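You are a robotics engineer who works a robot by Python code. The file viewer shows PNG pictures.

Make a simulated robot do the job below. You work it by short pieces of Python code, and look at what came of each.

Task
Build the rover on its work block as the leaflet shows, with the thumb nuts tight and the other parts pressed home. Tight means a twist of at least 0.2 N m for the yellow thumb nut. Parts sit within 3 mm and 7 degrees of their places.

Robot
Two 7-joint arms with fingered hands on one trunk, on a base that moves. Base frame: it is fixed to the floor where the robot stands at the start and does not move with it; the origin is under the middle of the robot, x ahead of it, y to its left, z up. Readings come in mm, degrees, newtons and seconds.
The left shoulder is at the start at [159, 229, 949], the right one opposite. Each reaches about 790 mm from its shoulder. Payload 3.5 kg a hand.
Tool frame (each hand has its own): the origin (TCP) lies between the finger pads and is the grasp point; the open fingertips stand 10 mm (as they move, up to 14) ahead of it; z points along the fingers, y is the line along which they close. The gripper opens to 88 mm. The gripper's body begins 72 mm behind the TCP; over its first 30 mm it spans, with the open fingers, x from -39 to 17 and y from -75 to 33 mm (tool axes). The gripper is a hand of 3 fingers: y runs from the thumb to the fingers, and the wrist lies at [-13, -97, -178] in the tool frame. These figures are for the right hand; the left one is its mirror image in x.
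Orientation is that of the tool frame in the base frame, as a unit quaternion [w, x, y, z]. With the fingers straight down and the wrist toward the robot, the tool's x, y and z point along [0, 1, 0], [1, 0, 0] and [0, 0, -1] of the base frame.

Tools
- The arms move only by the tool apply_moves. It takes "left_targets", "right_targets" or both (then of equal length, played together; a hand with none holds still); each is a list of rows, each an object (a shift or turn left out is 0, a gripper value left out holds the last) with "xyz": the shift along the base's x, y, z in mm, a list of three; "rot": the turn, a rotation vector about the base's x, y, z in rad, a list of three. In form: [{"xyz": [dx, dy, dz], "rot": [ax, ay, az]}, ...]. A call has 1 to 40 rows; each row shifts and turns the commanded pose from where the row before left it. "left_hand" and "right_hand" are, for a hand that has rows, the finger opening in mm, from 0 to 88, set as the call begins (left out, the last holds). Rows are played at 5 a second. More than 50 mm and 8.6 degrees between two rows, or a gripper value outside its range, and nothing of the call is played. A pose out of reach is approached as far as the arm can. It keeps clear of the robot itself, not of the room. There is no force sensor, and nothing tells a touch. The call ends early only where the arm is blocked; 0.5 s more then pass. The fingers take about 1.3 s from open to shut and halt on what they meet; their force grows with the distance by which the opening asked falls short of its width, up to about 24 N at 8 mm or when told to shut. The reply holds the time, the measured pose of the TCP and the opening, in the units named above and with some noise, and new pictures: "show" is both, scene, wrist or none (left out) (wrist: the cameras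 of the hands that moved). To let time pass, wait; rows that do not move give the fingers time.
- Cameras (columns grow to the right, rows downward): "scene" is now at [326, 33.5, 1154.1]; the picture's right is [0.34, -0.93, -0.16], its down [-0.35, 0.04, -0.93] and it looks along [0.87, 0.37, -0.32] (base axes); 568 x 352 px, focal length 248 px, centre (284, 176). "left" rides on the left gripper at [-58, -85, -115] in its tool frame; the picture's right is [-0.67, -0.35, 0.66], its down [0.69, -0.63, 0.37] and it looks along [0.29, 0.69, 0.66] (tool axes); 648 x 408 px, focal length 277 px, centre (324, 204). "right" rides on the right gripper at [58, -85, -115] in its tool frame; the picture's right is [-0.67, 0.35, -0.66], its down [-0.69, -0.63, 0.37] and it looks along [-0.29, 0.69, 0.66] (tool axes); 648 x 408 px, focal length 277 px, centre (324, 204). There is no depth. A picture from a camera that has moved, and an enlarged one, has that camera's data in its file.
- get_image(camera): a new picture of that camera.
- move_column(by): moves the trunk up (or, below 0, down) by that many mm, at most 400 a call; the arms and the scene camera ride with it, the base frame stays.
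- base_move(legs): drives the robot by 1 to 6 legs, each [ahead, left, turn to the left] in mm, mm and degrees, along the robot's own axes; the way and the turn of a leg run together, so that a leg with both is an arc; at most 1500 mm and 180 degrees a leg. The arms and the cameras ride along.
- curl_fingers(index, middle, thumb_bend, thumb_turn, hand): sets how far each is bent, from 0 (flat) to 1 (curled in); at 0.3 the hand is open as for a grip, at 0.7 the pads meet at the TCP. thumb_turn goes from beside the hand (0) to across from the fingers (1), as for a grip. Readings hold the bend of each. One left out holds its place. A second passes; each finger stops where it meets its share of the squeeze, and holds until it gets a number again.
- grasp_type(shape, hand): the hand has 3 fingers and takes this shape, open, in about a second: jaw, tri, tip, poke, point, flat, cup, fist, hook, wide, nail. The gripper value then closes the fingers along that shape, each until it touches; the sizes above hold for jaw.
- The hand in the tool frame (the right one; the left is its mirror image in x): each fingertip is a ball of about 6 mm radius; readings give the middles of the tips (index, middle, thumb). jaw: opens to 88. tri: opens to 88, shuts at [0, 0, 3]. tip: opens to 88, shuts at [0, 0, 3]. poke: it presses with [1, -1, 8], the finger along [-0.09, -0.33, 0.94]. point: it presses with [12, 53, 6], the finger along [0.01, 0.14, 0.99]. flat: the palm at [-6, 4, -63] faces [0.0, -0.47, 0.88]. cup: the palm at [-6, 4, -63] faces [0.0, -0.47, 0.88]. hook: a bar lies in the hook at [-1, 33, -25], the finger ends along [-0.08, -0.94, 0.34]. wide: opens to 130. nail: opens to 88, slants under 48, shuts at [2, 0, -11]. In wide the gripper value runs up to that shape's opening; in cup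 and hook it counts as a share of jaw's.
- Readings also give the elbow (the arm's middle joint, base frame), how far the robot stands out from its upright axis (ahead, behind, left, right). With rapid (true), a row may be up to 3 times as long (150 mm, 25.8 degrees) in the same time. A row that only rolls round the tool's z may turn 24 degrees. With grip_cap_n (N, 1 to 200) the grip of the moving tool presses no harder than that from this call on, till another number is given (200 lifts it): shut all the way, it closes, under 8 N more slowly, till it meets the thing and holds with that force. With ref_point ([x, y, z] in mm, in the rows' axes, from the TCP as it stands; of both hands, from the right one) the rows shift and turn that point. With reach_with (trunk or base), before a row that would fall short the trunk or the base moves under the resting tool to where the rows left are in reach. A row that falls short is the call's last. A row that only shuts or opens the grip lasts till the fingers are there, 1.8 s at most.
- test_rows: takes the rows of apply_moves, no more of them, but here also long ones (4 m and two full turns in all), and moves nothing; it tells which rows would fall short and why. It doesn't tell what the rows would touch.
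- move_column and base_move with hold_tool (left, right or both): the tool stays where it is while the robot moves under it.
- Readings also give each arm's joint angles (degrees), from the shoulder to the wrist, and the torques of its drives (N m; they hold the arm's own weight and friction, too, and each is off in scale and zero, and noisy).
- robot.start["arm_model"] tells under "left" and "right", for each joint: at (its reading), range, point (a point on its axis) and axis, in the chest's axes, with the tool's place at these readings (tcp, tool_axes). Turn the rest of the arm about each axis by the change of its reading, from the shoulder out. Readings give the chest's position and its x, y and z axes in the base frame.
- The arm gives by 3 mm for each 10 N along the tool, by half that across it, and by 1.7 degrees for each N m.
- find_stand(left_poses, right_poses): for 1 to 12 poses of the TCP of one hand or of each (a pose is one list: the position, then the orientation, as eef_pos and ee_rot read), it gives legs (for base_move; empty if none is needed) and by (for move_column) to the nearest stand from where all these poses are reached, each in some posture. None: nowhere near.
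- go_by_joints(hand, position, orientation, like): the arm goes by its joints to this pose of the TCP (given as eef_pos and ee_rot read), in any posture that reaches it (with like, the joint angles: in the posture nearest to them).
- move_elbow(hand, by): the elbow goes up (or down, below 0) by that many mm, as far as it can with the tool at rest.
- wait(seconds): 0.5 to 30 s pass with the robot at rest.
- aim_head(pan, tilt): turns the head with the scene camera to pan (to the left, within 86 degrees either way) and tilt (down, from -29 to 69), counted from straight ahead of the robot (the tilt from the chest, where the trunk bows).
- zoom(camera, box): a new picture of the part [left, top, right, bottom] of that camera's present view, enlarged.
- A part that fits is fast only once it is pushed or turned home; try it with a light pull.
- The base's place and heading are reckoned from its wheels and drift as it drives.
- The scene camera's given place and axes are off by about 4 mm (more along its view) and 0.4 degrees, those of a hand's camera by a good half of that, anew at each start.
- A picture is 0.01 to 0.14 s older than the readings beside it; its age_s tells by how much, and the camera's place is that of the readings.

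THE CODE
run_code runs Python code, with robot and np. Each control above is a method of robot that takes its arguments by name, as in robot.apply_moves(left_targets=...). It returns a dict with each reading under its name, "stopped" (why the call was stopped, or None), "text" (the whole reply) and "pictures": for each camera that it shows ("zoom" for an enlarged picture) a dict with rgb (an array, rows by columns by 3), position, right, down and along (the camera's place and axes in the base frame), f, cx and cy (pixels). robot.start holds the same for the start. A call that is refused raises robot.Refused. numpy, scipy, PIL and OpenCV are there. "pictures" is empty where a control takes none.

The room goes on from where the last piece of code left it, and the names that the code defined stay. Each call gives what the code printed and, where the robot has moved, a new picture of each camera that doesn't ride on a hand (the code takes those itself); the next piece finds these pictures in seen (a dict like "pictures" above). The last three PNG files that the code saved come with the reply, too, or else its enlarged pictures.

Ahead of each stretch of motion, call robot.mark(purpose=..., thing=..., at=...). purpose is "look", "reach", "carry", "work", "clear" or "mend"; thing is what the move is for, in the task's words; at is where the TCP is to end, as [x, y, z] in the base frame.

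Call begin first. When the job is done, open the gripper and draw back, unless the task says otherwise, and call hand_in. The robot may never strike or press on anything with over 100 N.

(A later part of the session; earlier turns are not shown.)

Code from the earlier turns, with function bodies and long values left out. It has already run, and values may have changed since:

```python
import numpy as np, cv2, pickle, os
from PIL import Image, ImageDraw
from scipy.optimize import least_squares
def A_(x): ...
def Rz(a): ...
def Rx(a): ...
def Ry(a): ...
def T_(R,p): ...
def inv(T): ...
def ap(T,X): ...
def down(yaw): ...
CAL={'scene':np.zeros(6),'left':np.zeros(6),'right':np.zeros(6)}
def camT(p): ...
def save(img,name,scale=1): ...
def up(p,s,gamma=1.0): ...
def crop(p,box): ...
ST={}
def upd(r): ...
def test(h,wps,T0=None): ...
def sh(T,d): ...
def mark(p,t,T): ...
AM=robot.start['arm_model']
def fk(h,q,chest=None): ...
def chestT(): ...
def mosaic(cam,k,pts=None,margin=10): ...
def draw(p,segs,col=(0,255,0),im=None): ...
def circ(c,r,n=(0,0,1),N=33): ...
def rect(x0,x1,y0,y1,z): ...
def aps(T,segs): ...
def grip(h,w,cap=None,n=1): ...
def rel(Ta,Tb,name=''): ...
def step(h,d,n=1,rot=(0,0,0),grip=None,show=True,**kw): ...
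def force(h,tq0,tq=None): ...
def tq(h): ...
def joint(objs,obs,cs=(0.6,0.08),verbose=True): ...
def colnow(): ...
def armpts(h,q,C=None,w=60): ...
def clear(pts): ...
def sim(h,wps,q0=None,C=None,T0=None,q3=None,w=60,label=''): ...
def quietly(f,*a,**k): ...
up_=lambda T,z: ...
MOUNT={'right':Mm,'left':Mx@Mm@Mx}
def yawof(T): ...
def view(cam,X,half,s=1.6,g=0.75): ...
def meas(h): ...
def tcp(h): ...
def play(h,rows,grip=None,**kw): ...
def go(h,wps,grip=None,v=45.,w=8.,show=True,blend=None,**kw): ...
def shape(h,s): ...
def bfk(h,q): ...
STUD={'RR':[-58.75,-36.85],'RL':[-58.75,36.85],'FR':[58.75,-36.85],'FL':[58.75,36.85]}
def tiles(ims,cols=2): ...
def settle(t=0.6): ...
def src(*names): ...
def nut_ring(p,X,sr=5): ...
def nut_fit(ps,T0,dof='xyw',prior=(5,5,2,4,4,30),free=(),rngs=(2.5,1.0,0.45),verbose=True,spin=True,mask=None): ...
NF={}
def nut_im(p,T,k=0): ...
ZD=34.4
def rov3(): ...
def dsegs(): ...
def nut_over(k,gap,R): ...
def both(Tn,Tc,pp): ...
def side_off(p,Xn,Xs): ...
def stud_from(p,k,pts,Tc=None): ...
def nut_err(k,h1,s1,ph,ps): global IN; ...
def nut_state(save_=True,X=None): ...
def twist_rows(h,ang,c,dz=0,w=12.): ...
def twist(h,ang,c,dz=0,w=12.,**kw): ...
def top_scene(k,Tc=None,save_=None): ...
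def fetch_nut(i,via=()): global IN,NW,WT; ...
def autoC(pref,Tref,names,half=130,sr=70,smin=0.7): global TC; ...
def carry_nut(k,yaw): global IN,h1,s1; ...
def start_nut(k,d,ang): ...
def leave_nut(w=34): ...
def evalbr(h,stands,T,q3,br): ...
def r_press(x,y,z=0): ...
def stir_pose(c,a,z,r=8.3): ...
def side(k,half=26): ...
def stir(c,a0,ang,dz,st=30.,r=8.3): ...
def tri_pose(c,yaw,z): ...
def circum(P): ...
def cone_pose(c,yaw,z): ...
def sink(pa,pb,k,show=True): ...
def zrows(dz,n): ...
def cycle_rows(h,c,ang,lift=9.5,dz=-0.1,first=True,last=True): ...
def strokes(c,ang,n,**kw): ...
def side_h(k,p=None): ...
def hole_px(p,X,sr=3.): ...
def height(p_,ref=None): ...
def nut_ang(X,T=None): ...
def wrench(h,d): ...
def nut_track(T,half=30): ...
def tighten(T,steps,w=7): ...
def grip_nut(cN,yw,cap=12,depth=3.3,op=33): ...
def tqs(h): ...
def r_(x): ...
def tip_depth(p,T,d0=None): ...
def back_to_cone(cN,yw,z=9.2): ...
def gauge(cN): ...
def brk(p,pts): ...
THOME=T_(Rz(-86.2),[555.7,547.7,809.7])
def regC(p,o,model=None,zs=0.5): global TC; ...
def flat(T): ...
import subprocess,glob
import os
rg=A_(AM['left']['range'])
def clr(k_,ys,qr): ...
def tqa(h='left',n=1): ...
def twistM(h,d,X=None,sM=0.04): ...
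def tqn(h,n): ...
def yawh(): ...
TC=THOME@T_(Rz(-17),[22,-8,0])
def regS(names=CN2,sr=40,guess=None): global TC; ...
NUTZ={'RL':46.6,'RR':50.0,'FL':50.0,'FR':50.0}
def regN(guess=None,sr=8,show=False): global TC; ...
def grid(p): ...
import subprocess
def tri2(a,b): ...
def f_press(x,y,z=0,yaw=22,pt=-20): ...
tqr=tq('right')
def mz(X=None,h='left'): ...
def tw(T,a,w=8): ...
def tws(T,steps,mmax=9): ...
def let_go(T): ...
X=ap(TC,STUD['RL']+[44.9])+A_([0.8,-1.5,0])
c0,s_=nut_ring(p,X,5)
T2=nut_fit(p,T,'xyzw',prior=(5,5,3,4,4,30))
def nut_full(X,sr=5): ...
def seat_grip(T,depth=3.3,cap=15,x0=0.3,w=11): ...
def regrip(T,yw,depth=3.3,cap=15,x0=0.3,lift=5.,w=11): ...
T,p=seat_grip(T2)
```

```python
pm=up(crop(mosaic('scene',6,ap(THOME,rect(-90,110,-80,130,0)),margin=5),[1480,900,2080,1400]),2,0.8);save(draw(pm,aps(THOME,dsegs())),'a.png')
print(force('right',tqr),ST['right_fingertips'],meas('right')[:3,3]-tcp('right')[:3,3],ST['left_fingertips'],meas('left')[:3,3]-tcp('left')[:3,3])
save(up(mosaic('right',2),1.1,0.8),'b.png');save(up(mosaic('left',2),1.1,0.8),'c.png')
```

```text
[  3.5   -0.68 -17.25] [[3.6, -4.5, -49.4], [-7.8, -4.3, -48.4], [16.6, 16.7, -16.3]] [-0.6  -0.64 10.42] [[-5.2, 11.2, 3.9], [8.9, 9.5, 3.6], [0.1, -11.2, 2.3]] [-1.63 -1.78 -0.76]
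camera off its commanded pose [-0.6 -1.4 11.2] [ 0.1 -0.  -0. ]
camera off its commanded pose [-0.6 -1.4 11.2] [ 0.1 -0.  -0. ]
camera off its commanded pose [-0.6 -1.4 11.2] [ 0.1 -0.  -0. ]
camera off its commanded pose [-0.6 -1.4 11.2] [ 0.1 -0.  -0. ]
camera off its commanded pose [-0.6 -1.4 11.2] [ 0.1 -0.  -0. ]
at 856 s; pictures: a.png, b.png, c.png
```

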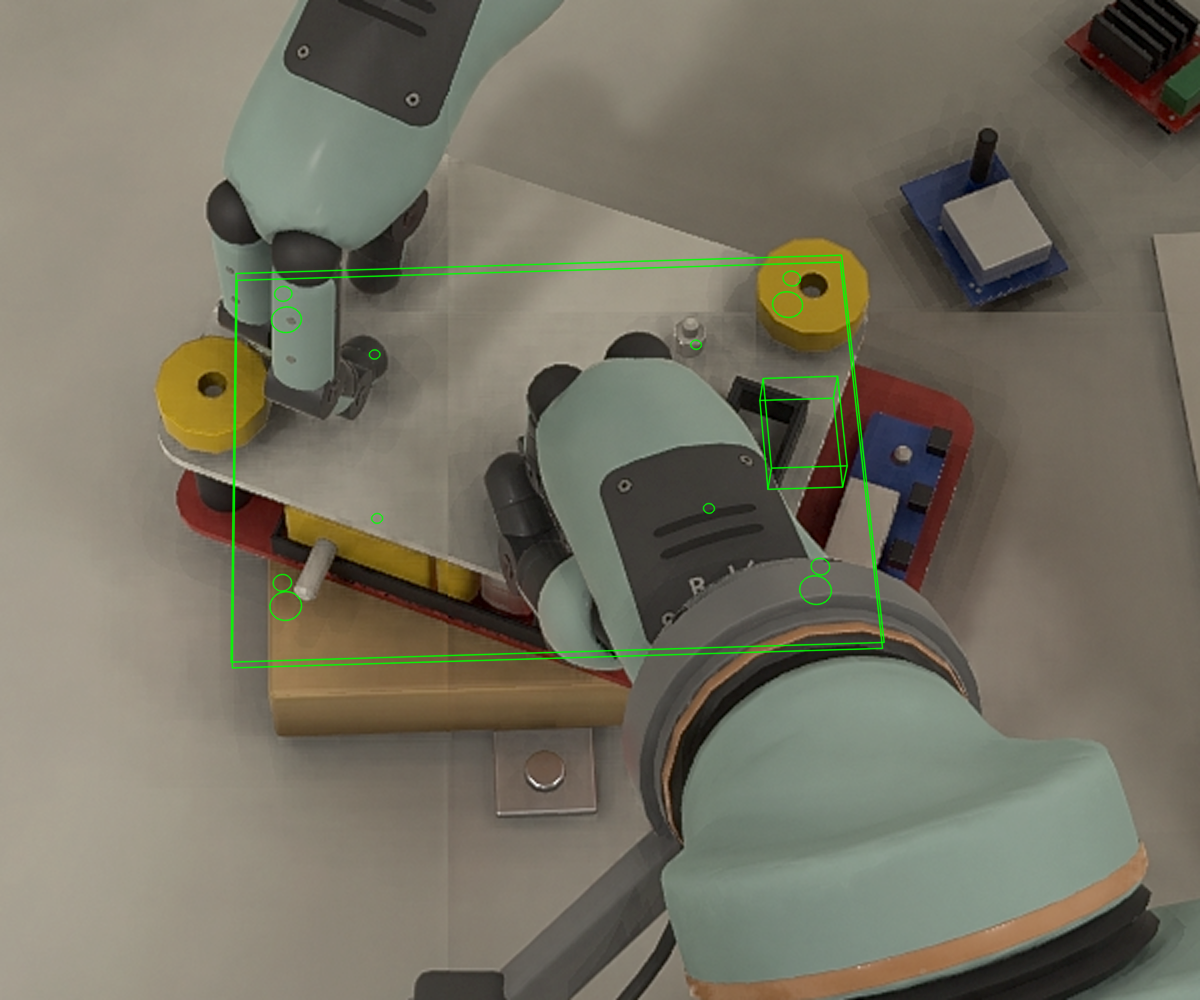

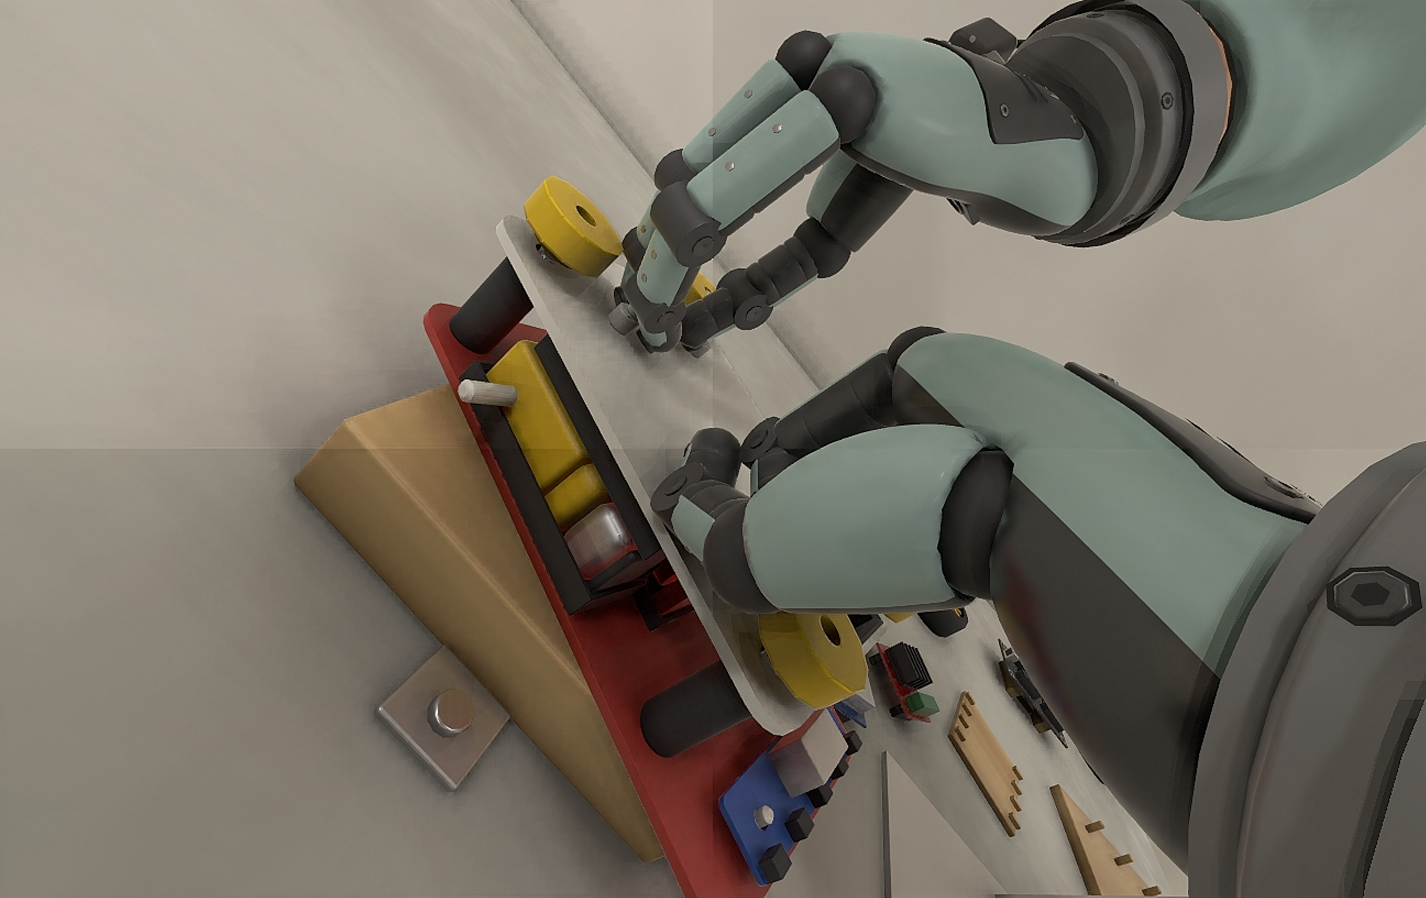

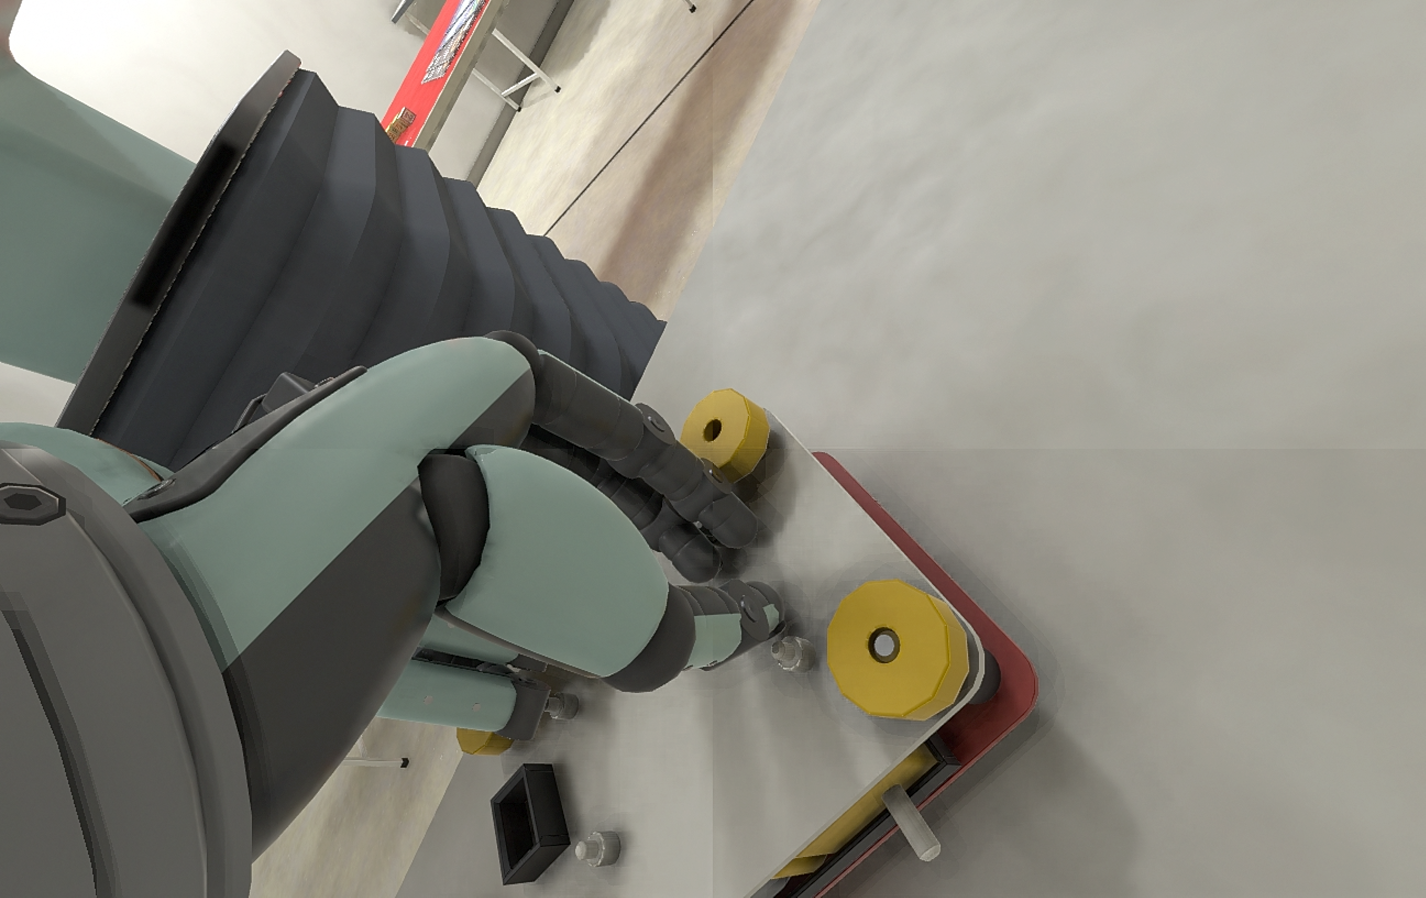

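```python
mark('mend','chassis',up_(tcp('right'),40))
play('right',[{'xyz':[0,0,float(z)]} for z in (5,6,6,8,8,7)]);print(ST['t'])
play('left',[{'xyz':[0,0,float(z)]} for z in (4,7,7,4)]);settle(0.5);print(ST['t'])
pm=up(crop(mosaic('scene',6,ap(THOME,rect(-90,110,-80,130,0)),margin=5),[1480,900,2080,1400]),2,0.8);save(draw(pm,aps(THOME,dsegs())),'a.png')
fs_=sorted(glob.glob('pics/*_zoom.png'),key=lambda f:int(os.path.basename(f).split('_')[0]));ims=[]
for f in fs_:
    n_=int(os.path.basename(f).split('_')[0])
    if 2470<=n_<=2484:
        im=np.array(Image.open(f).convert('RGB').resize((486,306)));cv2.putText(im,os.path.basename(f),(5,20),0,0.6,(255,0,0),2);ims.append(im)
save(tiles(ims,3),'b.png')
```

```text
858.0
859.7
at 860 s; pictures: scene, a.png, b.png
```

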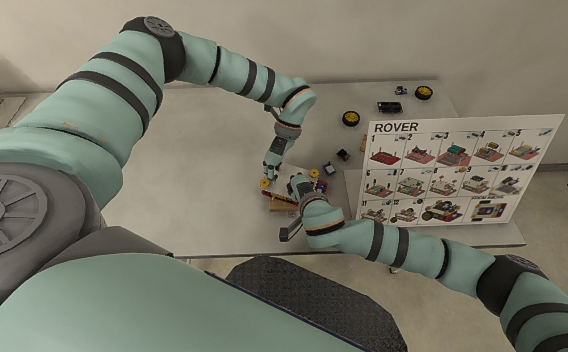

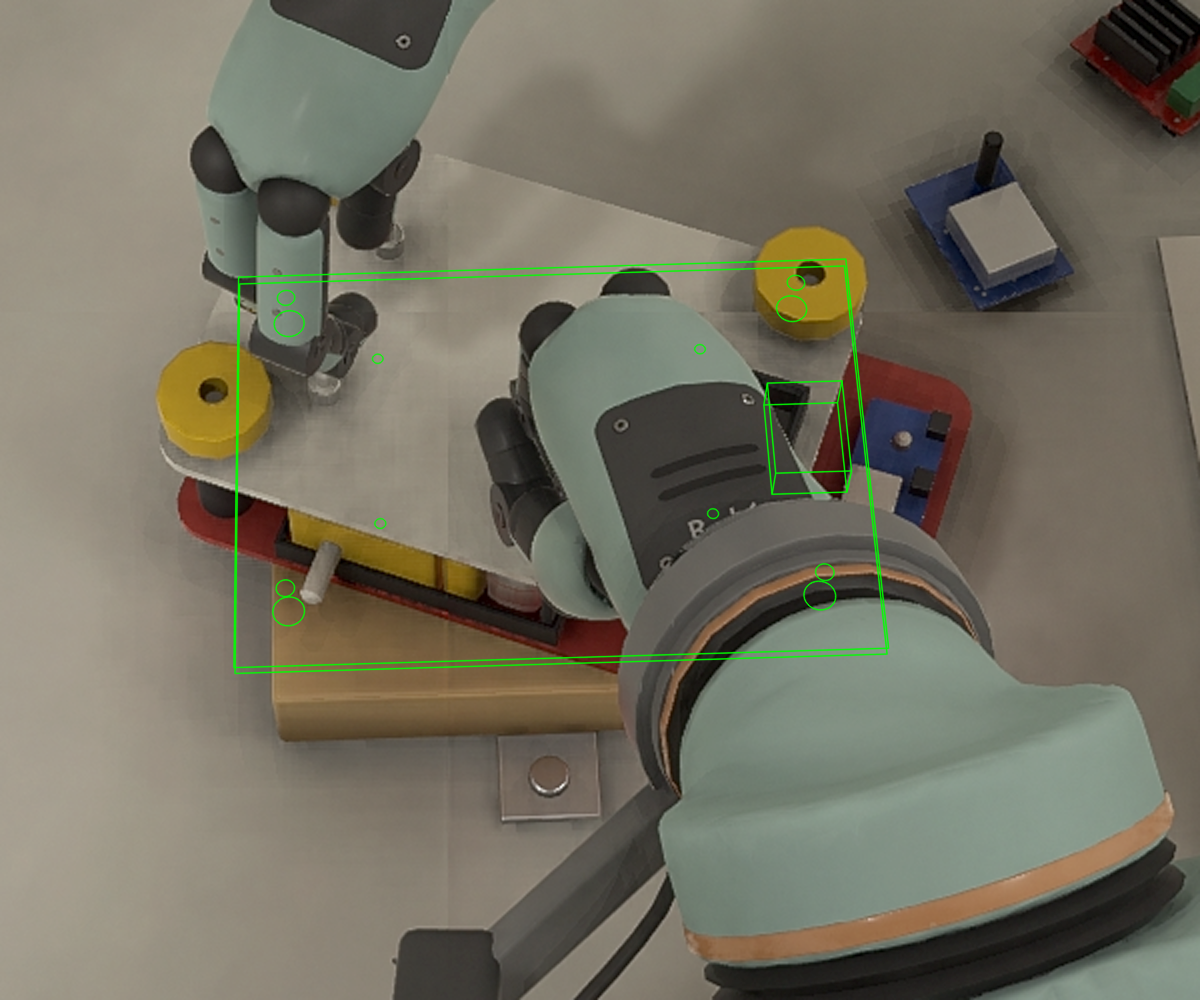

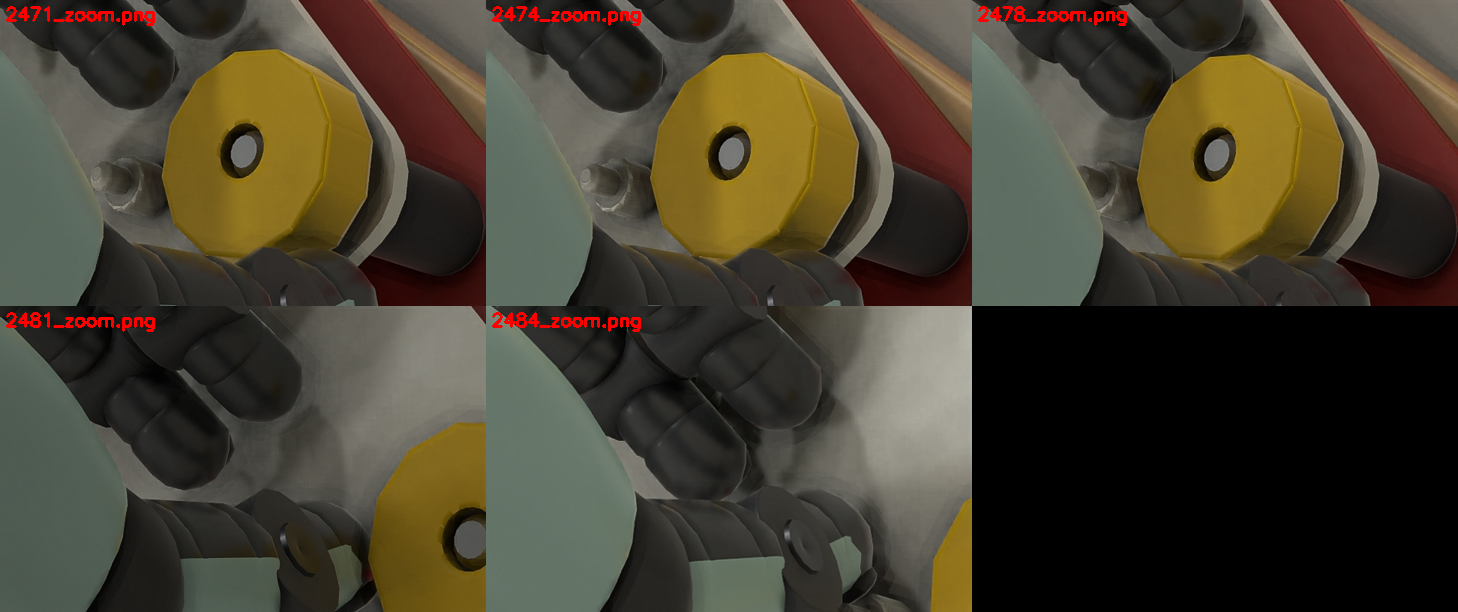

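```python
ps=regN(THOME@T_(Rz(-18.5),[-8,29,0]),show=True);save(draw(ps,aps(TC,dsegs())),'a.png')
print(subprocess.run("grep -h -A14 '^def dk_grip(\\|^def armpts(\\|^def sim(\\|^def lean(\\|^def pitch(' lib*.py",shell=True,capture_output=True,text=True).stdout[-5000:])
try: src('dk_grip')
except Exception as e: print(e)
```

```text
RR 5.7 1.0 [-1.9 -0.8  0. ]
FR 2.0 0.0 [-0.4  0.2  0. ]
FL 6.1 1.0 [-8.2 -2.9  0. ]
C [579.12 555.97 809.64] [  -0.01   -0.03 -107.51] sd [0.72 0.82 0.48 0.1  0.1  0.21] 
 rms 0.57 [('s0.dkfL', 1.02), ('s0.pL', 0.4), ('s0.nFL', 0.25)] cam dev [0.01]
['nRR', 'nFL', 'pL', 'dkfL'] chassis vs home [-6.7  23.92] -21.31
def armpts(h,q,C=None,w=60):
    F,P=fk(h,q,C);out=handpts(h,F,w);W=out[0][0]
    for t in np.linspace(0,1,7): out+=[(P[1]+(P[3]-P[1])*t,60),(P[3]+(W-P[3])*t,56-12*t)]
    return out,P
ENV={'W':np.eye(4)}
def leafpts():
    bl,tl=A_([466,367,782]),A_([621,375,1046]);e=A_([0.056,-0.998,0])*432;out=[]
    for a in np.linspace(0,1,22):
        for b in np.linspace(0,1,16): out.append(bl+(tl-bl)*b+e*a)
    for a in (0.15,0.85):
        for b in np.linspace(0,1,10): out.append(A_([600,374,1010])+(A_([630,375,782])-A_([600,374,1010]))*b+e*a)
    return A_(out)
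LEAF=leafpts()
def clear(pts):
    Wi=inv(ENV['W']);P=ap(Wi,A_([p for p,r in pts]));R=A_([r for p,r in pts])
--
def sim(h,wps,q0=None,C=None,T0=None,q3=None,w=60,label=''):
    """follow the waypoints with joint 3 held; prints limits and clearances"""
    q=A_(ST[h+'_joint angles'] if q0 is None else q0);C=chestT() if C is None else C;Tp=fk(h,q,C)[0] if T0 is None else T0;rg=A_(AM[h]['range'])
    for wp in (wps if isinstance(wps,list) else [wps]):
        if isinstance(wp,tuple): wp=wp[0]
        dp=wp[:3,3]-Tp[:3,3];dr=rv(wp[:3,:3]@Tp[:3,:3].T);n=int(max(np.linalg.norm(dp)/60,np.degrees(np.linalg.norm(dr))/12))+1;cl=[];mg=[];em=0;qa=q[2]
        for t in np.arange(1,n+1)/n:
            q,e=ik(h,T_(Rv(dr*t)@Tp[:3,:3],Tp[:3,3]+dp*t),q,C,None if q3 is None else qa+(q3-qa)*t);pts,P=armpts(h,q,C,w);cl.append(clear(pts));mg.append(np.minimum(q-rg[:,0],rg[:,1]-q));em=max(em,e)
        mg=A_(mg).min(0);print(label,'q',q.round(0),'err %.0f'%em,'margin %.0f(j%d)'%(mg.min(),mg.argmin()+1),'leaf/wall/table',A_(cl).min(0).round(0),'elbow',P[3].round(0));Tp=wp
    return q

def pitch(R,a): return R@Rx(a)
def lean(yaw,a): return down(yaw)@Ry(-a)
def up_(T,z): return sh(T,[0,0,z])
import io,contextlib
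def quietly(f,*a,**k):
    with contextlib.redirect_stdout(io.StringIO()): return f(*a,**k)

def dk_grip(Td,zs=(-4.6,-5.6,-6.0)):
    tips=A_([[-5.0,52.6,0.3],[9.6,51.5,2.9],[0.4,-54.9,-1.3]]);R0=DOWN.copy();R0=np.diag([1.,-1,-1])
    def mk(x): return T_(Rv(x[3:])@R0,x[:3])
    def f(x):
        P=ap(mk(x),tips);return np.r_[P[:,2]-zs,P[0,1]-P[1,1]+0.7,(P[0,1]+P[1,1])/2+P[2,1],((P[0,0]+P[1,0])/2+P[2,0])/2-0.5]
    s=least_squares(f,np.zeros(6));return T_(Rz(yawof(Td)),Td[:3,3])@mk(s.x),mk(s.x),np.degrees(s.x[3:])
at 860 s; pictures: a.png
```

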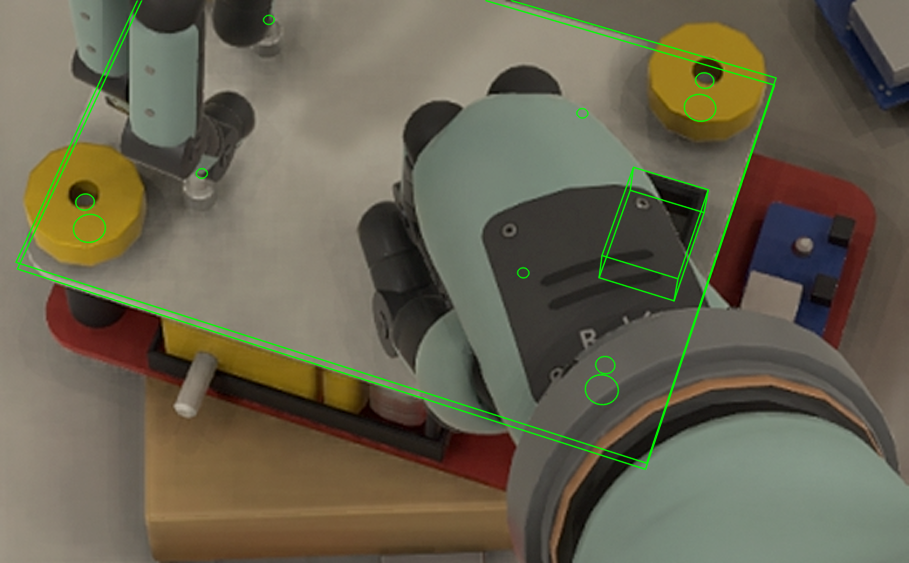

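```python
def w_grip(Tc,x,roll=0,zf=-6.5,zt=-6.5):
    tips=A_([[5,52,1.6],[-9.3,52,1.6],[-0.3,-55,-1.3]]);R0=np.diag([-1.,1,-1])
    def mk(v): return T_(Ry(roll)@Rx(v[3])@R0,v[:3])
    def f(v):
        P=ap(mk(v),tips);m=(P[0]+P[1])/2;return np.r_[m[2]-zf,P[2,2]-zt,m[1]+P[2,1],(m[0]+P[2,0])/2]
    s=least_squares(f,np.zeros(4));return flat(Tc)@T_(np.eye(3),[x,0,ZD])@mk(s.x)
Tw=w_grip(THOME,15,15);print(Tw.round(2),ap(inv(THOME)@Tw,A_([[5,52,1.6],[-9.3,52,1.6],[-0.3,-55,-1.3],[-13,-97,-178]])).round(1))
rgR=A_(AM['right']['range']);print(rgR.tolist())
def clr(Tc,k_,ys,qr):
    P=ap(Tc,STUD[k_]+[48]);q1=quietly(sim,'left',[T_(down(-150),P)],w=5);out=[]
    R_=armpts('right',qr,w=105)[0]
    for yw in ys:
        qq=quietly(sim,'left',[T_(down(yw),P)],q0=q1,w=5);mg=np.minimum(qq-rg[:,0],rg[:,1]-qq)
        L=armpts('left',qq,w=30)[0];dd=min(np.linalg.norm(a-b)-ra-rb for a,ra in L for b,rb in R_);out.append('%d: m%.0f r%.0f'%(yw,mg.min(),dd))
    print('   ',k_,out)
for nm,Tc in (('now',flat(TC)),('home',THOME)):
  for x,ro in ((18,0),(18,15),(18,25),(-18,0),(-18,-15),(-18,-25)):
    qr=quietly(sim,'right',[w_grip(Tc,x,ro)],w=105);print(nm,x,ro,qr.round(0),'m%.0f'%np.minimum(qr-rgR[:,0],rgR[:,1]-qr).min(),'leaf %.0f'%clear(armpts('right',qr,w=105)[0])[0])
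    if nm=='home':
        for k_,ys in ((('RL',(-90,-180,-240)),('RR',(-100,-160,-200,-225))) if x>0 else (('FL',(-76,-90,-125,-150,-200)),('FR',(-65,-95,-125,-150,-185)))): clr(Tc,k_,ys,qr)
```

```text
[[ -0.06   1.     0.01 558.11]
 [  0.96   0.06   0.26 533.96]
 [  0.26   0.03  -0.97 838.11]
 [  0.     0.     0.     1.  ]] [[   9.1   53.5   29.8]
 [  22.9   53.5   26. ]
 [  14.   -53.5   27.9]
 [  71.7 -101.1  193.9]]
[[-66.0, 170.0], [-23.0, 147.0], [-147.0, 147.0], [2.0, 144.0], [-164.0, 164.0], [-164.0, 164.0], [-172.0, 172.0]]
now 18 0 [ 61.  -2. -83.  74.  46. -96. 123.] m21 leaf 121
now 18 15 [ 57.   6. -83.  83.  36. -82. 127.] m29 leaf 102
now 18 25 [ 55.  11. -83.  87.  27. -71. 130.] m34 leaf 89
now -18 0 [ 63. -10. -83.  64.  46. -93. 121.] m13 leaf 139
now -18 -15 [  66.  -21.  -83.   46.   51. -100.  113.] m2 leaf 166
now -18 -25 [ 70. -39. -83.  11.  49. -90.  98.] m-16 leaf 191
home 18 0 [ 58.   8. -83.  86.  40. -82. 100.] m31 leaf 106
    RL ['-90: m30 r27', '-180: m43 r31', '-240: m43 r18']
    RR ['-100: m17 r14', '-160: m43 r2', '-200: m43 r-4', '-225: m43 r-5']
home 18 15 [ 57.  15. -83.  89.  36. -63. 101.] m38 leaf 76
    RL ['-90: m30 r37', '-180: m43 r51', '-240: m43 r34']
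    RR ['-100: m17 r29', '-160: m43 r17', '-200: m43 r15', '-225: m43 r13']
home 18 25 [ 55.  18. -83.  89.  32. -50. 101.] m41 leaf 55
    RL ['-90: m30 r44', '-180: m43 r63', '-240: m43 r43']
    RR ['-100: m17 r43', '-160: m43 r33', '-200: m43 r32', '-225: m43 r23']
home -18 0 [ 58.   1. -83.  81.  40. -84. 101.] m24 leaf 131
    FL ['-76: m-44 r-26', '-90: m4 r-3', '-125: m43 r25', '-150: m43 r32', '-200: m43 r18']
    FR ['-65: m-71 r-52', '-95: m-21 r-35', '-125: m43 r-10', '-150: m43 r6', '-185: m43 r19']
home -18 -15 [ 58.  -7. -83.  73.  41. -98.  99.] m16 leaf 149
    FL ['-76: m-44 r-19', '-90: m4 r-8', '-125: m43 r22', '-150: m43 r43', '-200: m43 r38']
    FR ['-65: m-71 r-41', '-95: m-21 r-52', '-125: m43 r-21', '-150: m43 r8', '-185: m43 r39']
home -18 -25 [  57.  -14.  -83.   65.   40. -106.   96.] m9 leaf 164
    FL ['-76: m-44 r-2', '-90: m4 r-1', '-125: m43 r23', '-150: m43 r50', '-200: m43 r51']
    FR ['-65: m-71 r-25', '-95: m-21 r-31', '-125: m43 r-16', '-150: m43 r12', '-185: m43 r48']
at 860 s; pictures: none, as the robot has not moved
```

```python
def w_grip(Tc,x,roll=0,zf=-6.5,zt=-6.5,h='right'):
    s_=1 if h=='right' else -1;tips=A_([[5*s_,52,1.6],[-9.3*s_,52,1.6],[-0.3*s_,-55,-1.3]]);R0=np.diag([-1.,1,-1]) if h=='right' else np.diag([1.,-1,-1])
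    def mk(v): return T_(Ry(roll)@Rx(v[3])@R0,v[:3])
    def f(v):
        P=ap(mk(v),tips);m=(P[0]+P[1])/2;return np.r_[m[2]-zf,P[2,2]-zt,m[1]+P[2,1],(m[0]+P[2,0])/2]
    s=least_squares(f,np.zeros(4));return flat(Tc)@T_(np.eye(3),[x,0,ZD])@mk(s.x)
def clrR(Tc,k_,ys,ql):
    P=ap(Tc,STUD[k_]+[48]);q1=quietly(sim,'right',[T_(down(10),P)],w=5);out=[]
    L=armpts('left',ql,w=105)[0]
    for yw in ys:
        qq=quietly(sim,'right',[T_(down(yw),P)],q0=q1,w=5);mg=np.minimum(qq-rgR[:,0],rgR[:,1]-qq)
        R_=armpts('right',qq,w=30)[0];dd=min(np.linalg.norm(a-b)-ra-rb for a,ra in L for b,rb in R_);out.append('%d: m%.0f(j%d) r%.0f l%.0f'%(yw,mg.min(),mg.argmin()+1,dd,clear(R_)[0]))
    print('   ',k_,out)
for x,ro in ((0,0),(0,15),(0,-15),(15,15),(-15,-15)):
    ql=quietly(sim,'left',[w_grip(THOME,x,ro,h='left')],w=105);print(x,ro,ql.round(0),'m%.0f'%np.minimum(ql-rg[:,0],rg[:,1]-ql).min(),'leaf %.0f'%clear(armpts('left',ql,w=105)[0])[0])
    for k_ in (('RR','RL') if ro>0 else ('FR','FL') if ro<0 else ('RR','FR')): clrR(THOME,k_,(130,100,70,40,10,-20,-45),ql)
```

```text
0 0 [  75.   39. -104.   76.  -73.   80.   35.] m43 leaf 119
    RR ['130: m11(j2) r-22 l84', '100: m24(j2) r-12 l77', '70: m30(j2) r5 l102', '40: m29(j2) r17 l135', '10: m22(j2) r15 l159', '-20: m12(j2) r14 l173', '-45: m4(j2) r13 l181']
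    FR ['130: m25(j5) r-1 l-9', '100: m42(j2) r-1 l4', '70: m48(j2) r-0 l28', '40: m45(j4) r-0 l59', '10: m42(j4) r9 l69', '-20: m34(j2) r17 l68', '-45: m7(j7) r10 l64']
0 15 [  75.   30. -104.   65.  -82.   96.   38.] m43 leaf 82
    RR ['130: m11(j2) r-35 l84', '100: m24(j2) r5 l77', '70: m30(j2) r20 l102', '40: m29(j2) r27 l135', '10: m22(j2) r35 l159', '-20: m12(j2) r31 l173', '-45: m4(j2) r29 l181']
    RL ['130: m7(j2) r-54 l76', '100: m1(j2) r-58 l71', '70: m21(j2) r-14 l70', '40: m22(j2) r5 l100', '10: m17(j2) r6 l133', '-20: m7(j2) r11 l162', '-45: m-7(j2) r15 l189']
0 -15 [  73.   46. -104.   83.  -63.   67.   25.] m43 leaf 149
    FR ['130: m25(j5) r16 l-9', '100: m42(j2) r13 l4', '70: m48(j2) r17 l28', '40: m45(j4) r18 l59', '10: m42(j4) r28 l69', '-20: m34(j2) r27 l68', '-45: m7(j7) r19 l64']
    FL ['130: m-1(j4) r10 l-11', '100: m25(j5) r14 l-26', '70: m38(j2) r17 l-13', '40: m41(j2) r25 l16', '10: m37(j2) r29 l52', '-20: m29(j2) r10 l77', '-45: m20(j2) r-13 l76']
15 15 [  76.   27. -104.   62.  -81.   97.   37.] m43 leaf 70
    RR ['130: m11(j2) r-43 l84', '100: m24(j2) r4 l77', '70: m30(j2) r30 l102', '40: m29(j2) r41 l135', '10: m22(j2) r48 l159', '-20: m12(j2) r46 l173', '-45: m4(j2) r42 l181']
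    RL ['130: m7(j2) r-60 l76', '100: m1(j2) r-63 l71', '70: m21(j2) r-16 l70', '40: m22(j2) r13 l100', '10: m17(j2) r13 l133', '-20: m7(j2) r17 l162', '-45: m-7(j2) r21 l189']
-15 -15 [  72.   49. -104.   85.  -64.   67.   24.] m43 leaf 164
    FR ['130: m25(j5) r30 l-9', '100: m42(j2) r26 l4', '70: m48(j2) r29 l28', '40: m45(j4) r31 l59', '10: m42(j4) r43 l69', '-20: m34(j2) r41 l68', '-45: m7(j7) r25 l64']
    FL ['130: m-1(j4) r23 l-11', '100: m25(j5) r29 l-26', '70: m38(j2) r30 l-13', '40: m41(j2) r39 l16', '10: m37(j2) r34 l52', '-20: m29(j2) r9 l77', '-45: m20(j2) r-17 l76']
at 860 s; pictures: none, as the robot has not moved
```

```python
print(subprocess.run("grep -n 'MOUNT\\|CAL' lib*.py | cut -c1-330",shell=True,capture_output=True,text=True).stdout[-3000:])
print(subprocess.run("grep -h -A7 '^def camT(\\|^def balls(' lib*.py | cut -c1-400",shell=True,capture_output=True,text=True).stdout[-2600:])
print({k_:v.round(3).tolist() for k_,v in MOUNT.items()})
```

```text
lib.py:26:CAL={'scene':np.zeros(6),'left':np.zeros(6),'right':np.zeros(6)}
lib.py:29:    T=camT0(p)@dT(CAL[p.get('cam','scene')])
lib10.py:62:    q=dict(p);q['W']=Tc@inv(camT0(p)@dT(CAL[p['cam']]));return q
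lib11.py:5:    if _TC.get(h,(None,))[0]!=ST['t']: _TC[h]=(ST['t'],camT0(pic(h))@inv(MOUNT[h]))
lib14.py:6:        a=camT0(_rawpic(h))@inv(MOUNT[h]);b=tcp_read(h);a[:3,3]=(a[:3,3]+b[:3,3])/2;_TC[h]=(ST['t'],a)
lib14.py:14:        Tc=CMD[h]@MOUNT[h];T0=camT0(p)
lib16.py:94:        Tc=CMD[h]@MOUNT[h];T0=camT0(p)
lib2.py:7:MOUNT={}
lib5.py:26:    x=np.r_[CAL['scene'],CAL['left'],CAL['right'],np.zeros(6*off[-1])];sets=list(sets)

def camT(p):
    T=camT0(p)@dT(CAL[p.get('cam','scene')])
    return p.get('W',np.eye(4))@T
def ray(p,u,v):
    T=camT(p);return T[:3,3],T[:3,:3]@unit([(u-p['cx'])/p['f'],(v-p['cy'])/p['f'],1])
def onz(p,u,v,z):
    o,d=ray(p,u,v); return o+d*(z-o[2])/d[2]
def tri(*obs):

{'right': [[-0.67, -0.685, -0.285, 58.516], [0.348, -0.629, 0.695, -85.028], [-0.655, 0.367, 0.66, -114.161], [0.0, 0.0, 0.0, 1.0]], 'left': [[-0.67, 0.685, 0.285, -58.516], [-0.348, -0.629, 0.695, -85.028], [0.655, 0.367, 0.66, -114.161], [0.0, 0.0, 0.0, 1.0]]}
at 860 s; pictures: none, as the robot has not moved
```

```python
print({k_:v.round(3) for k_,v in CAL.items()})
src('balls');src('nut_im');print(subprocess.run("grep -h -A3 '^def dT(' lib*.py | cut -c1-300; grep -n \"'left'\" lib19.py lib20.py lib21.py | cut -c1-200 | head -20",shell=True,capture_output=True,text=True).stdout)
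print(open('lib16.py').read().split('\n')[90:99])
Tg=w_grip(TC,0,0,h='left');print(ap(inv(TC)@Tg,A_([[-5,52,1.6],[9.3,52,1.6],[.3,-55,-1.3]])).round(1),yawof(Tg)-90,tcp('left')[:3,3],Tg[:3,3],ap(inv(TC),tcp('right')[:3,3]))
```

```text
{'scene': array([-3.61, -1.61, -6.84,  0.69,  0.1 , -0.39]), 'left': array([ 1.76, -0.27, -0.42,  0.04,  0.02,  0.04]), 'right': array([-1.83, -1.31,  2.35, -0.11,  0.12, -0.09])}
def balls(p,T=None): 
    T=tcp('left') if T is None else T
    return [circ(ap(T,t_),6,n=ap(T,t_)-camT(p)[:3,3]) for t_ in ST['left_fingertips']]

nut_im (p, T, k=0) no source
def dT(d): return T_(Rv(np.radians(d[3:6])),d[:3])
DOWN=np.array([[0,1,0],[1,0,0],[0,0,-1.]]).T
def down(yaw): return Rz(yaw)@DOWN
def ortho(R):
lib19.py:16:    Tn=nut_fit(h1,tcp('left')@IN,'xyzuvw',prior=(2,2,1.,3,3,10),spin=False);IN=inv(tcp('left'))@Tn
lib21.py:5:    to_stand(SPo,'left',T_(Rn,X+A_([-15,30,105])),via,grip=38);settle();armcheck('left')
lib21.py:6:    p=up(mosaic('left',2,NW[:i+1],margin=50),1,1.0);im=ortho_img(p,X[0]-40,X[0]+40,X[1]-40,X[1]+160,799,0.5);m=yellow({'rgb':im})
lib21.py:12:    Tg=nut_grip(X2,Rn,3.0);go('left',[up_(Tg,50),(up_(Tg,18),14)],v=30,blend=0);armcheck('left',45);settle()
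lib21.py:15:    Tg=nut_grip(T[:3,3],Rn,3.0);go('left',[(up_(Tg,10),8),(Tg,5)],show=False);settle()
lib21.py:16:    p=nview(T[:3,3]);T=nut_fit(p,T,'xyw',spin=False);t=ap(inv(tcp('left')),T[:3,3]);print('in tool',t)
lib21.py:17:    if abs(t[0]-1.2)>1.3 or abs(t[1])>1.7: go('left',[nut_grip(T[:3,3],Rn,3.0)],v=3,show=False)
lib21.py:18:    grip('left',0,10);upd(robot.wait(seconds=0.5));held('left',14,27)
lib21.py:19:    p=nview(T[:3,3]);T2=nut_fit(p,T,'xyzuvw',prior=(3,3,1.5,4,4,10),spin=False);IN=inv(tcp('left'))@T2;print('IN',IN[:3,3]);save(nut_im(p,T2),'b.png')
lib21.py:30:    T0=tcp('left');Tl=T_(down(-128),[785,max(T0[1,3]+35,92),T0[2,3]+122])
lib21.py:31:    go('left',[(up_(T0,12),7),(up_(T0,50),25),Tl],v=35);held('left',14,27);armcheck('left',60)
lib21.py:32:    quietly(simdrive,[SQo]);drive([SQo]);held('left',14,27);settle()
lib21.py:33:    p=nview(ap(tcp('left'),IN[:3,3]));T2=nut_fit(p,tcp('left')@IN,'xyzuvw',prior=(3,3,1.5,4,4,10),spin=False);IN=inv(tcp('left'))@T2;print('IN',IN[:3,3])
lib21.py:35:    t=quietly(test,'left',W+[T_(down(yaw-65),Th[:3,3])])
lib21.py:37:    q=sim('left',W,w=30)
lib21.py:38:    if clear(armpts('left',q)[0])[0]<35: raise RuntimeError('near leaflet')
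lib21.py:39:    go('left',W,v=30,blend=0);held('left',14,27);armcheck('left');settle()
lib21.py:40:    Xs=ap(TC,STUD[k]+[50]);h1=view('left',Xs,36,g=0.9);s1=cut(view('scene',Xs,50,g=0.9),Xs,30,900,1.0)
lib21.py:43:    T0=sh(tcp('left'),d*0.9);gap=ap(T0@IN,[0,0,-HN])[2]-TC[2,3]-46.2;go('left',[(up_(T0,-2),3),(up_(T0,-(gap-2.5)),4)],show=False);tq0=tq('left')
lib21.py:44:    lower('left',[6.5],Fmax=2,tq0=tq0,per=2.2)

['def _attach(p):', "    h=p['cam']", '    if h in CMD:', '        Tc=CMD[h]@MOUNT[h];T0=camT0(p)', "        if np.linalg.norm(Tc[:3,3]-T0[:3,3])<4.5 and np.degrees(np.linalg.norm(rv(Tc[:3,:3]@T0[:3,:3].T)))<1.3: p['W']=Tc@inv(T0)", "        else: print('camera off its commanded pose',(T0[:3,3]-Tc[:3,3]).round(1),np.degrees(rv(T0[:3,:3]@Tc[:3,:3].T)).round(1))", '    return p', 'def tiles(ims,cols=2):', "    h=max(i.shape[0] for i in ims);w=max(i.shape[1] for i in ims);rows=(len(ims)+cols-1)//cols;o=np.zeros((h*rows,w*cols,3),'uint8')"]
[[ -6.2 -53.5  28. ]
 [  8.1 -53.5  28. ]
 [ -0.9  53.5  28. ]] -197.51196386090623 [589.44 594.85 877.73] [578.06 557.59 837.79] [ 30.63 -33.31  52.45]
at 860 s; pictures: none, as the robot has not moved
```

```python
def balls(p,T=None,h='left'): 
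    T=tcp(h) if T is None else T
    return [circ(ap(T,t_),6,n=ap(T,t_)-camT(p)[:3,3]) for t_ in ST[h+'_fingertips']]
Trp=T_(down(60),[445,560,905]);Tg=w_grip(TC,2,12,zf=-6.8,h='left');mark('mend','chassis',Tg)
t=test('right',[sh(tcp('right'),[-25,0,18]),Trp]);quietly(sim,'right',[Trp],w=5)
go('right',[(sh(tcp('right'),[-25,0,18]),15),Trp],v=25);shape('right','jaw')
go('left',[up_(tcp('left'),14)],v=10,show=False);shape('left','wide')
t=test('left',[up_(Tg,45),Tg])
go('left',[up_(Tg,45),(up_(Tg,24),14)],v=25,grip=116,grip_cap_n=200,blend=0);settle()
p=up(mosaic('left',3,ap(TC,rect(-85,85,-65,65,34))),0.8,0.9);save(draw(p,aps(TC,dsegs())+balls(p)),'a.png');print(ST['left_fingertips'])
```

```text
every row is in reach
right fingertips at the last pose, as now bent (base frame): [[438.0, 558.0, 954.0], [449.0, 551.0, 953.0], [439.0, 581.0, 921.0]]
right at [445.3 559.8 904.7] e [ 1.  -0.5 -0.8] [ 0.3 -0.2 -0.3] w 0.0 q [ 76.  21. -94. 112.  55. -53.  57.] elb [ 378.  195. 1164.] t 862.4
jaw [[5.6, 45.8, 1.9], [-9.1, 45.9, 4.3], [1.3, -46.1, 2.3]]
wide [[-5.0, 68.5, -9.9], [9.3, 65.7, -7.6], [0.8, -69.1, -10.6]]
every row is in reach
left fingertips at the last pose, as now bent (base frame): [[511.0, 578.0, 852.0], [507.0, 566.0, 846.0], [642.0, 533.0, 847.0]]
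left at [577.4 555.6 861.9] e [-1.3 -0.5 -0.7] [-0.3 -0.1  0.1] w 117.0 q [  80.   30. -106.   70.  -91.  103.   21.] elb [ 574.  699. 1200.] t 866.9
[[-5.4, 63.6, -7.0], [8.4, 64.1, -5.1], [-0.6, -64.3, -7.0]]
at 871 s; pictures: scene, a.png
```

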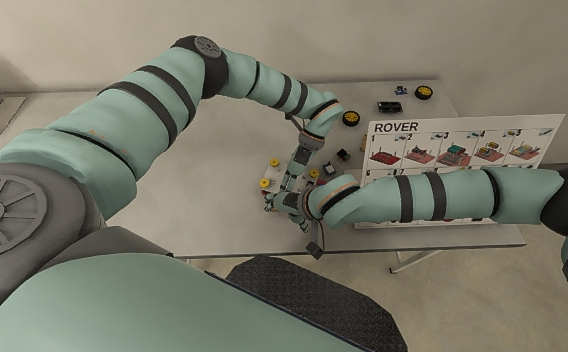

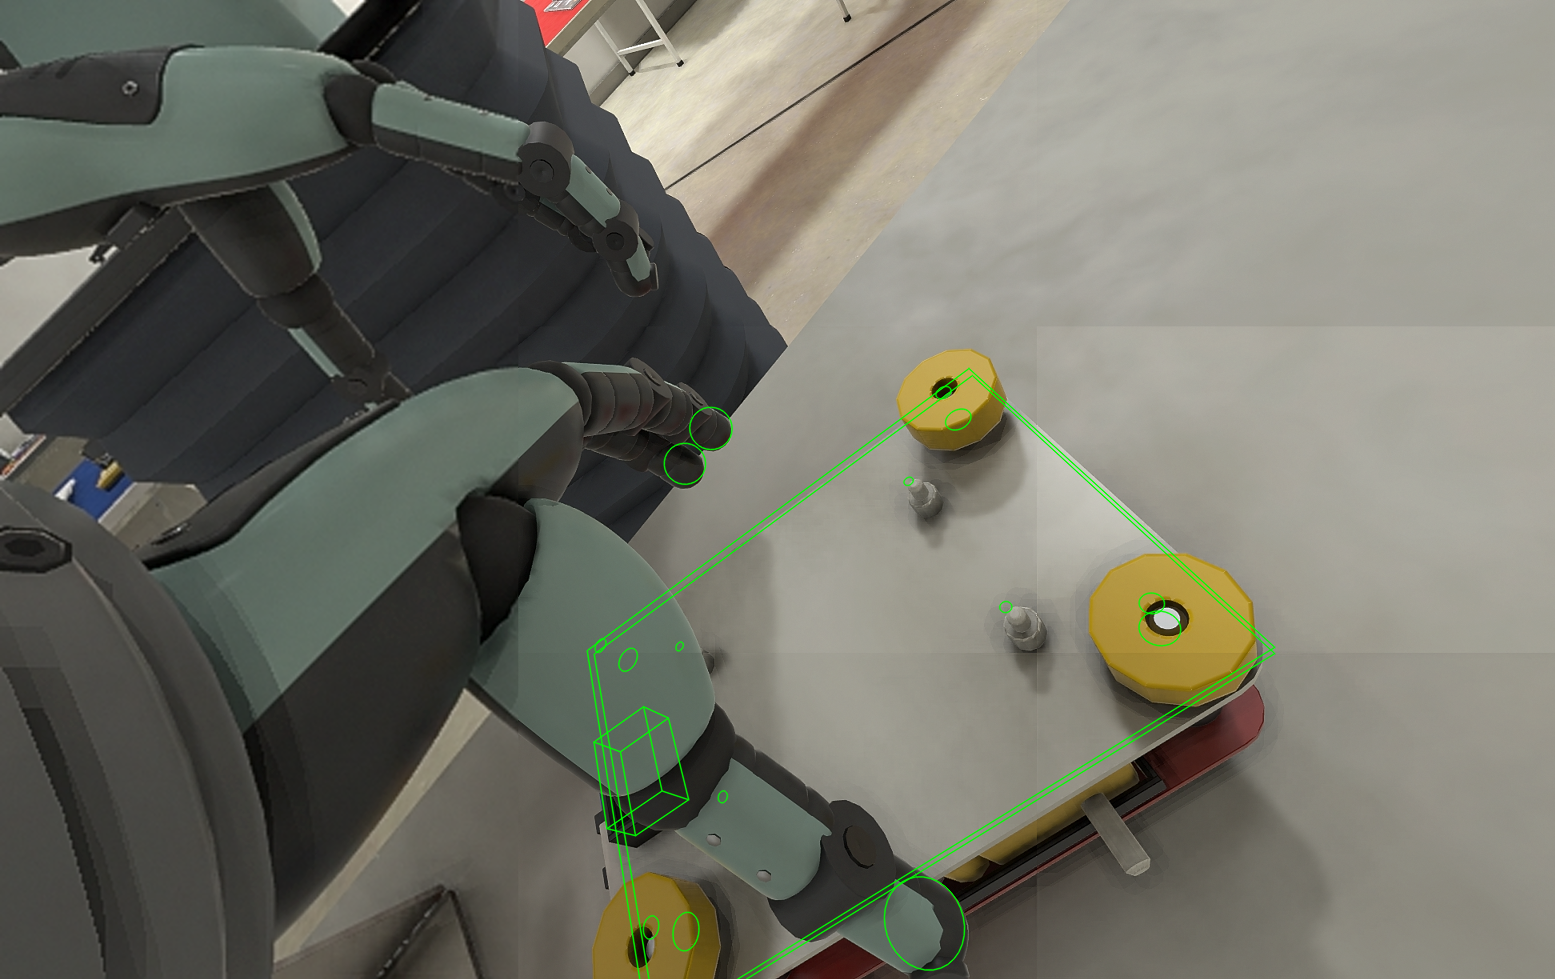

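```python
M=rov3()
for k_ in STUD: M['n'+k_]=STUD[k_]+[NUTZ[k_]]
U=joint({'C':dict(m=M,T=TC,dof='xyzw',prior=[5,5,2,1,1,3])},[(p,{'C':{'dprR':(917,484),'dprL':(1018,614),'srL':(1167,620),'nFL':(641,947),'nRR':(944,388)}})],cs=(.01,.01));Tch=U['C'][0];rel(TC,Tch)
save(draw(p,aps(Tch,dsegs())+balls(p)),'a.png');print(ST['t'])
```

```text
C [582.82 555.19 810.64] [  -0.01   -0.03 -107.38] sd [0.2  0.24 0.4  0.22] 
 rms 0.72 [('l0.srL', 1.03), ('l0.dprR', 0.88), ('l0.dprL', 0.78)] cam dev [0.]
 offset [-0.37  3.76  1.  ] rot [-0.    0.    0.13]
866.9
at 871 s; pictures: a.png
```

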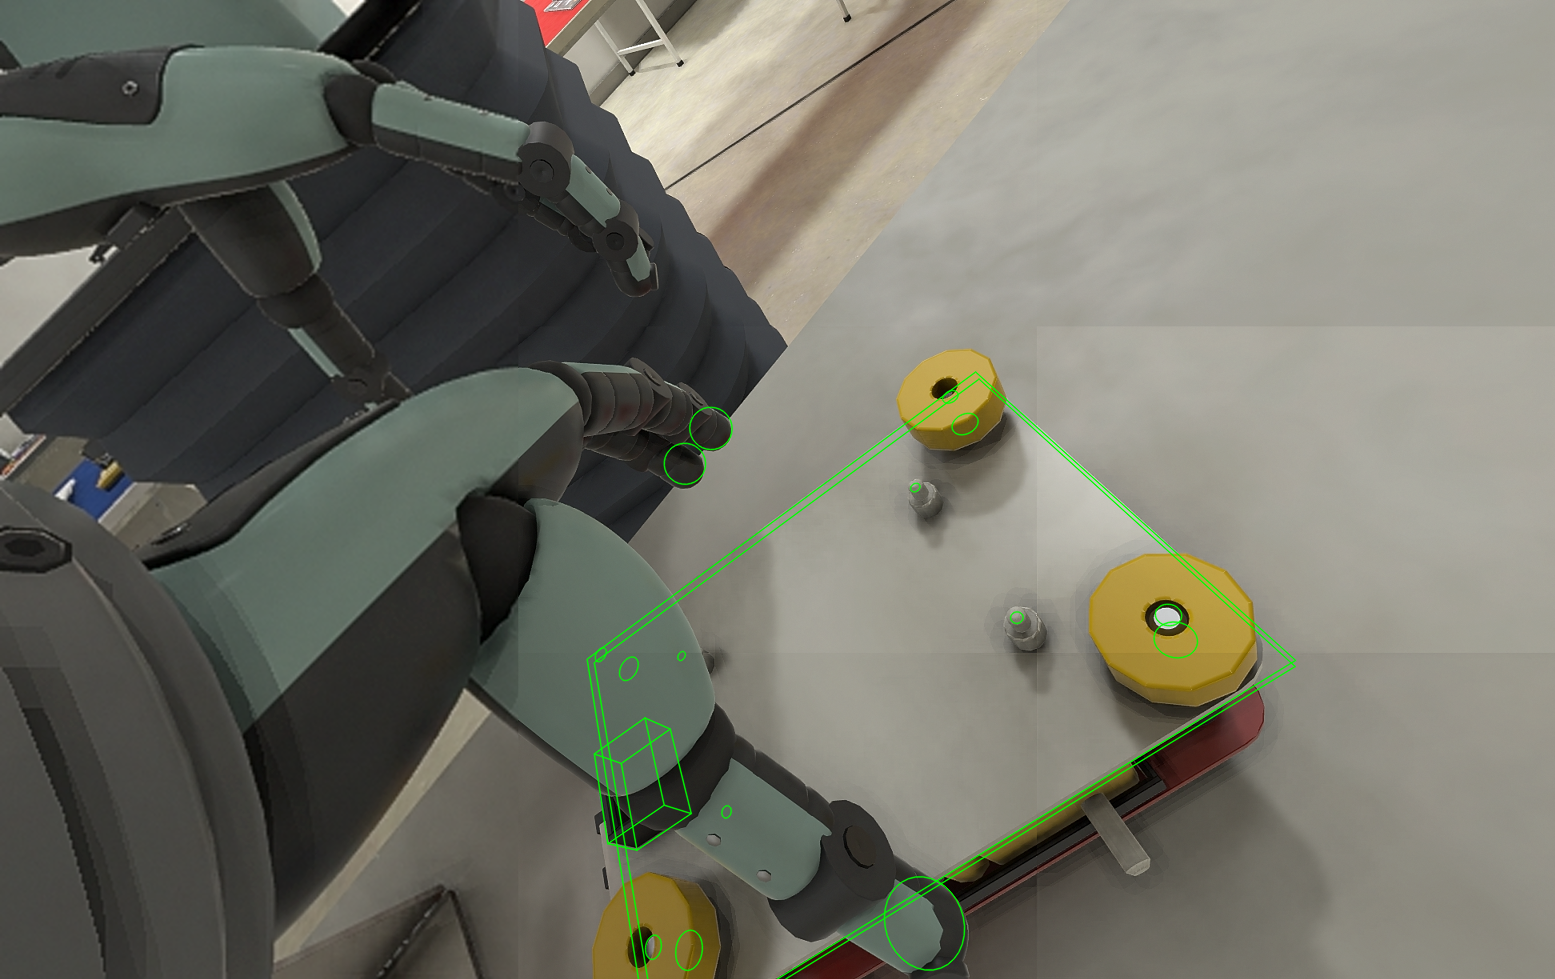

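```python
Tg=up_(w_grip(Tch,2,12,zf=-6.8,h='left'),0.6)
go('left',[(up_(Tg,12),8),(Tg,6)],blend=0);tq0=tq('left');print(ST['t'])
grip('left',70,9,n=6);print(ST['t'],force('left',tq0),meas('left')[:3,3]-tcp('left')[:3,3]);settle(0.3)
tipsC=ap(inv(Tch)@tcp('left'),A_(ST['left_fingertips']));print(tipsC.round(1))
p=up(mosaic('left',2,ap(TC,rect(-85,85,-65,65,34))),1.1,0.9);save(draw(p,aps(Tch,dsegs())+balls(p)),'a.png')
save(up(mosaic('right',2),1.1,0.8),'b.png')
```

```text
left at [581.1 554.8 838.5] e [-1.5  0.  -0.7] [-0.4 -0.2 -0.1] w 116.3 q [  78.   27. -106.   64.  -91.  103.   18.] elb [ 564.  690. 1180.] t 873.7
873.7
width 89.2 tips [[-4.9, 49.3, 2.4], [8.6, 46.3, 2.9], [-1.1, -53.4, 0.8]] pos [578.4, 554.9, 838.4] None
875.7 [-0.08 -0.29 -1.89] [-1.89 -0.4  -0.26]
[[ -4.2 -50.8  27.9]
 [  8.9 -47.9  24.5]
 [ -0.7  51.9  25.9]]
at 880 s; pictures: scene, a.png, b.png
```

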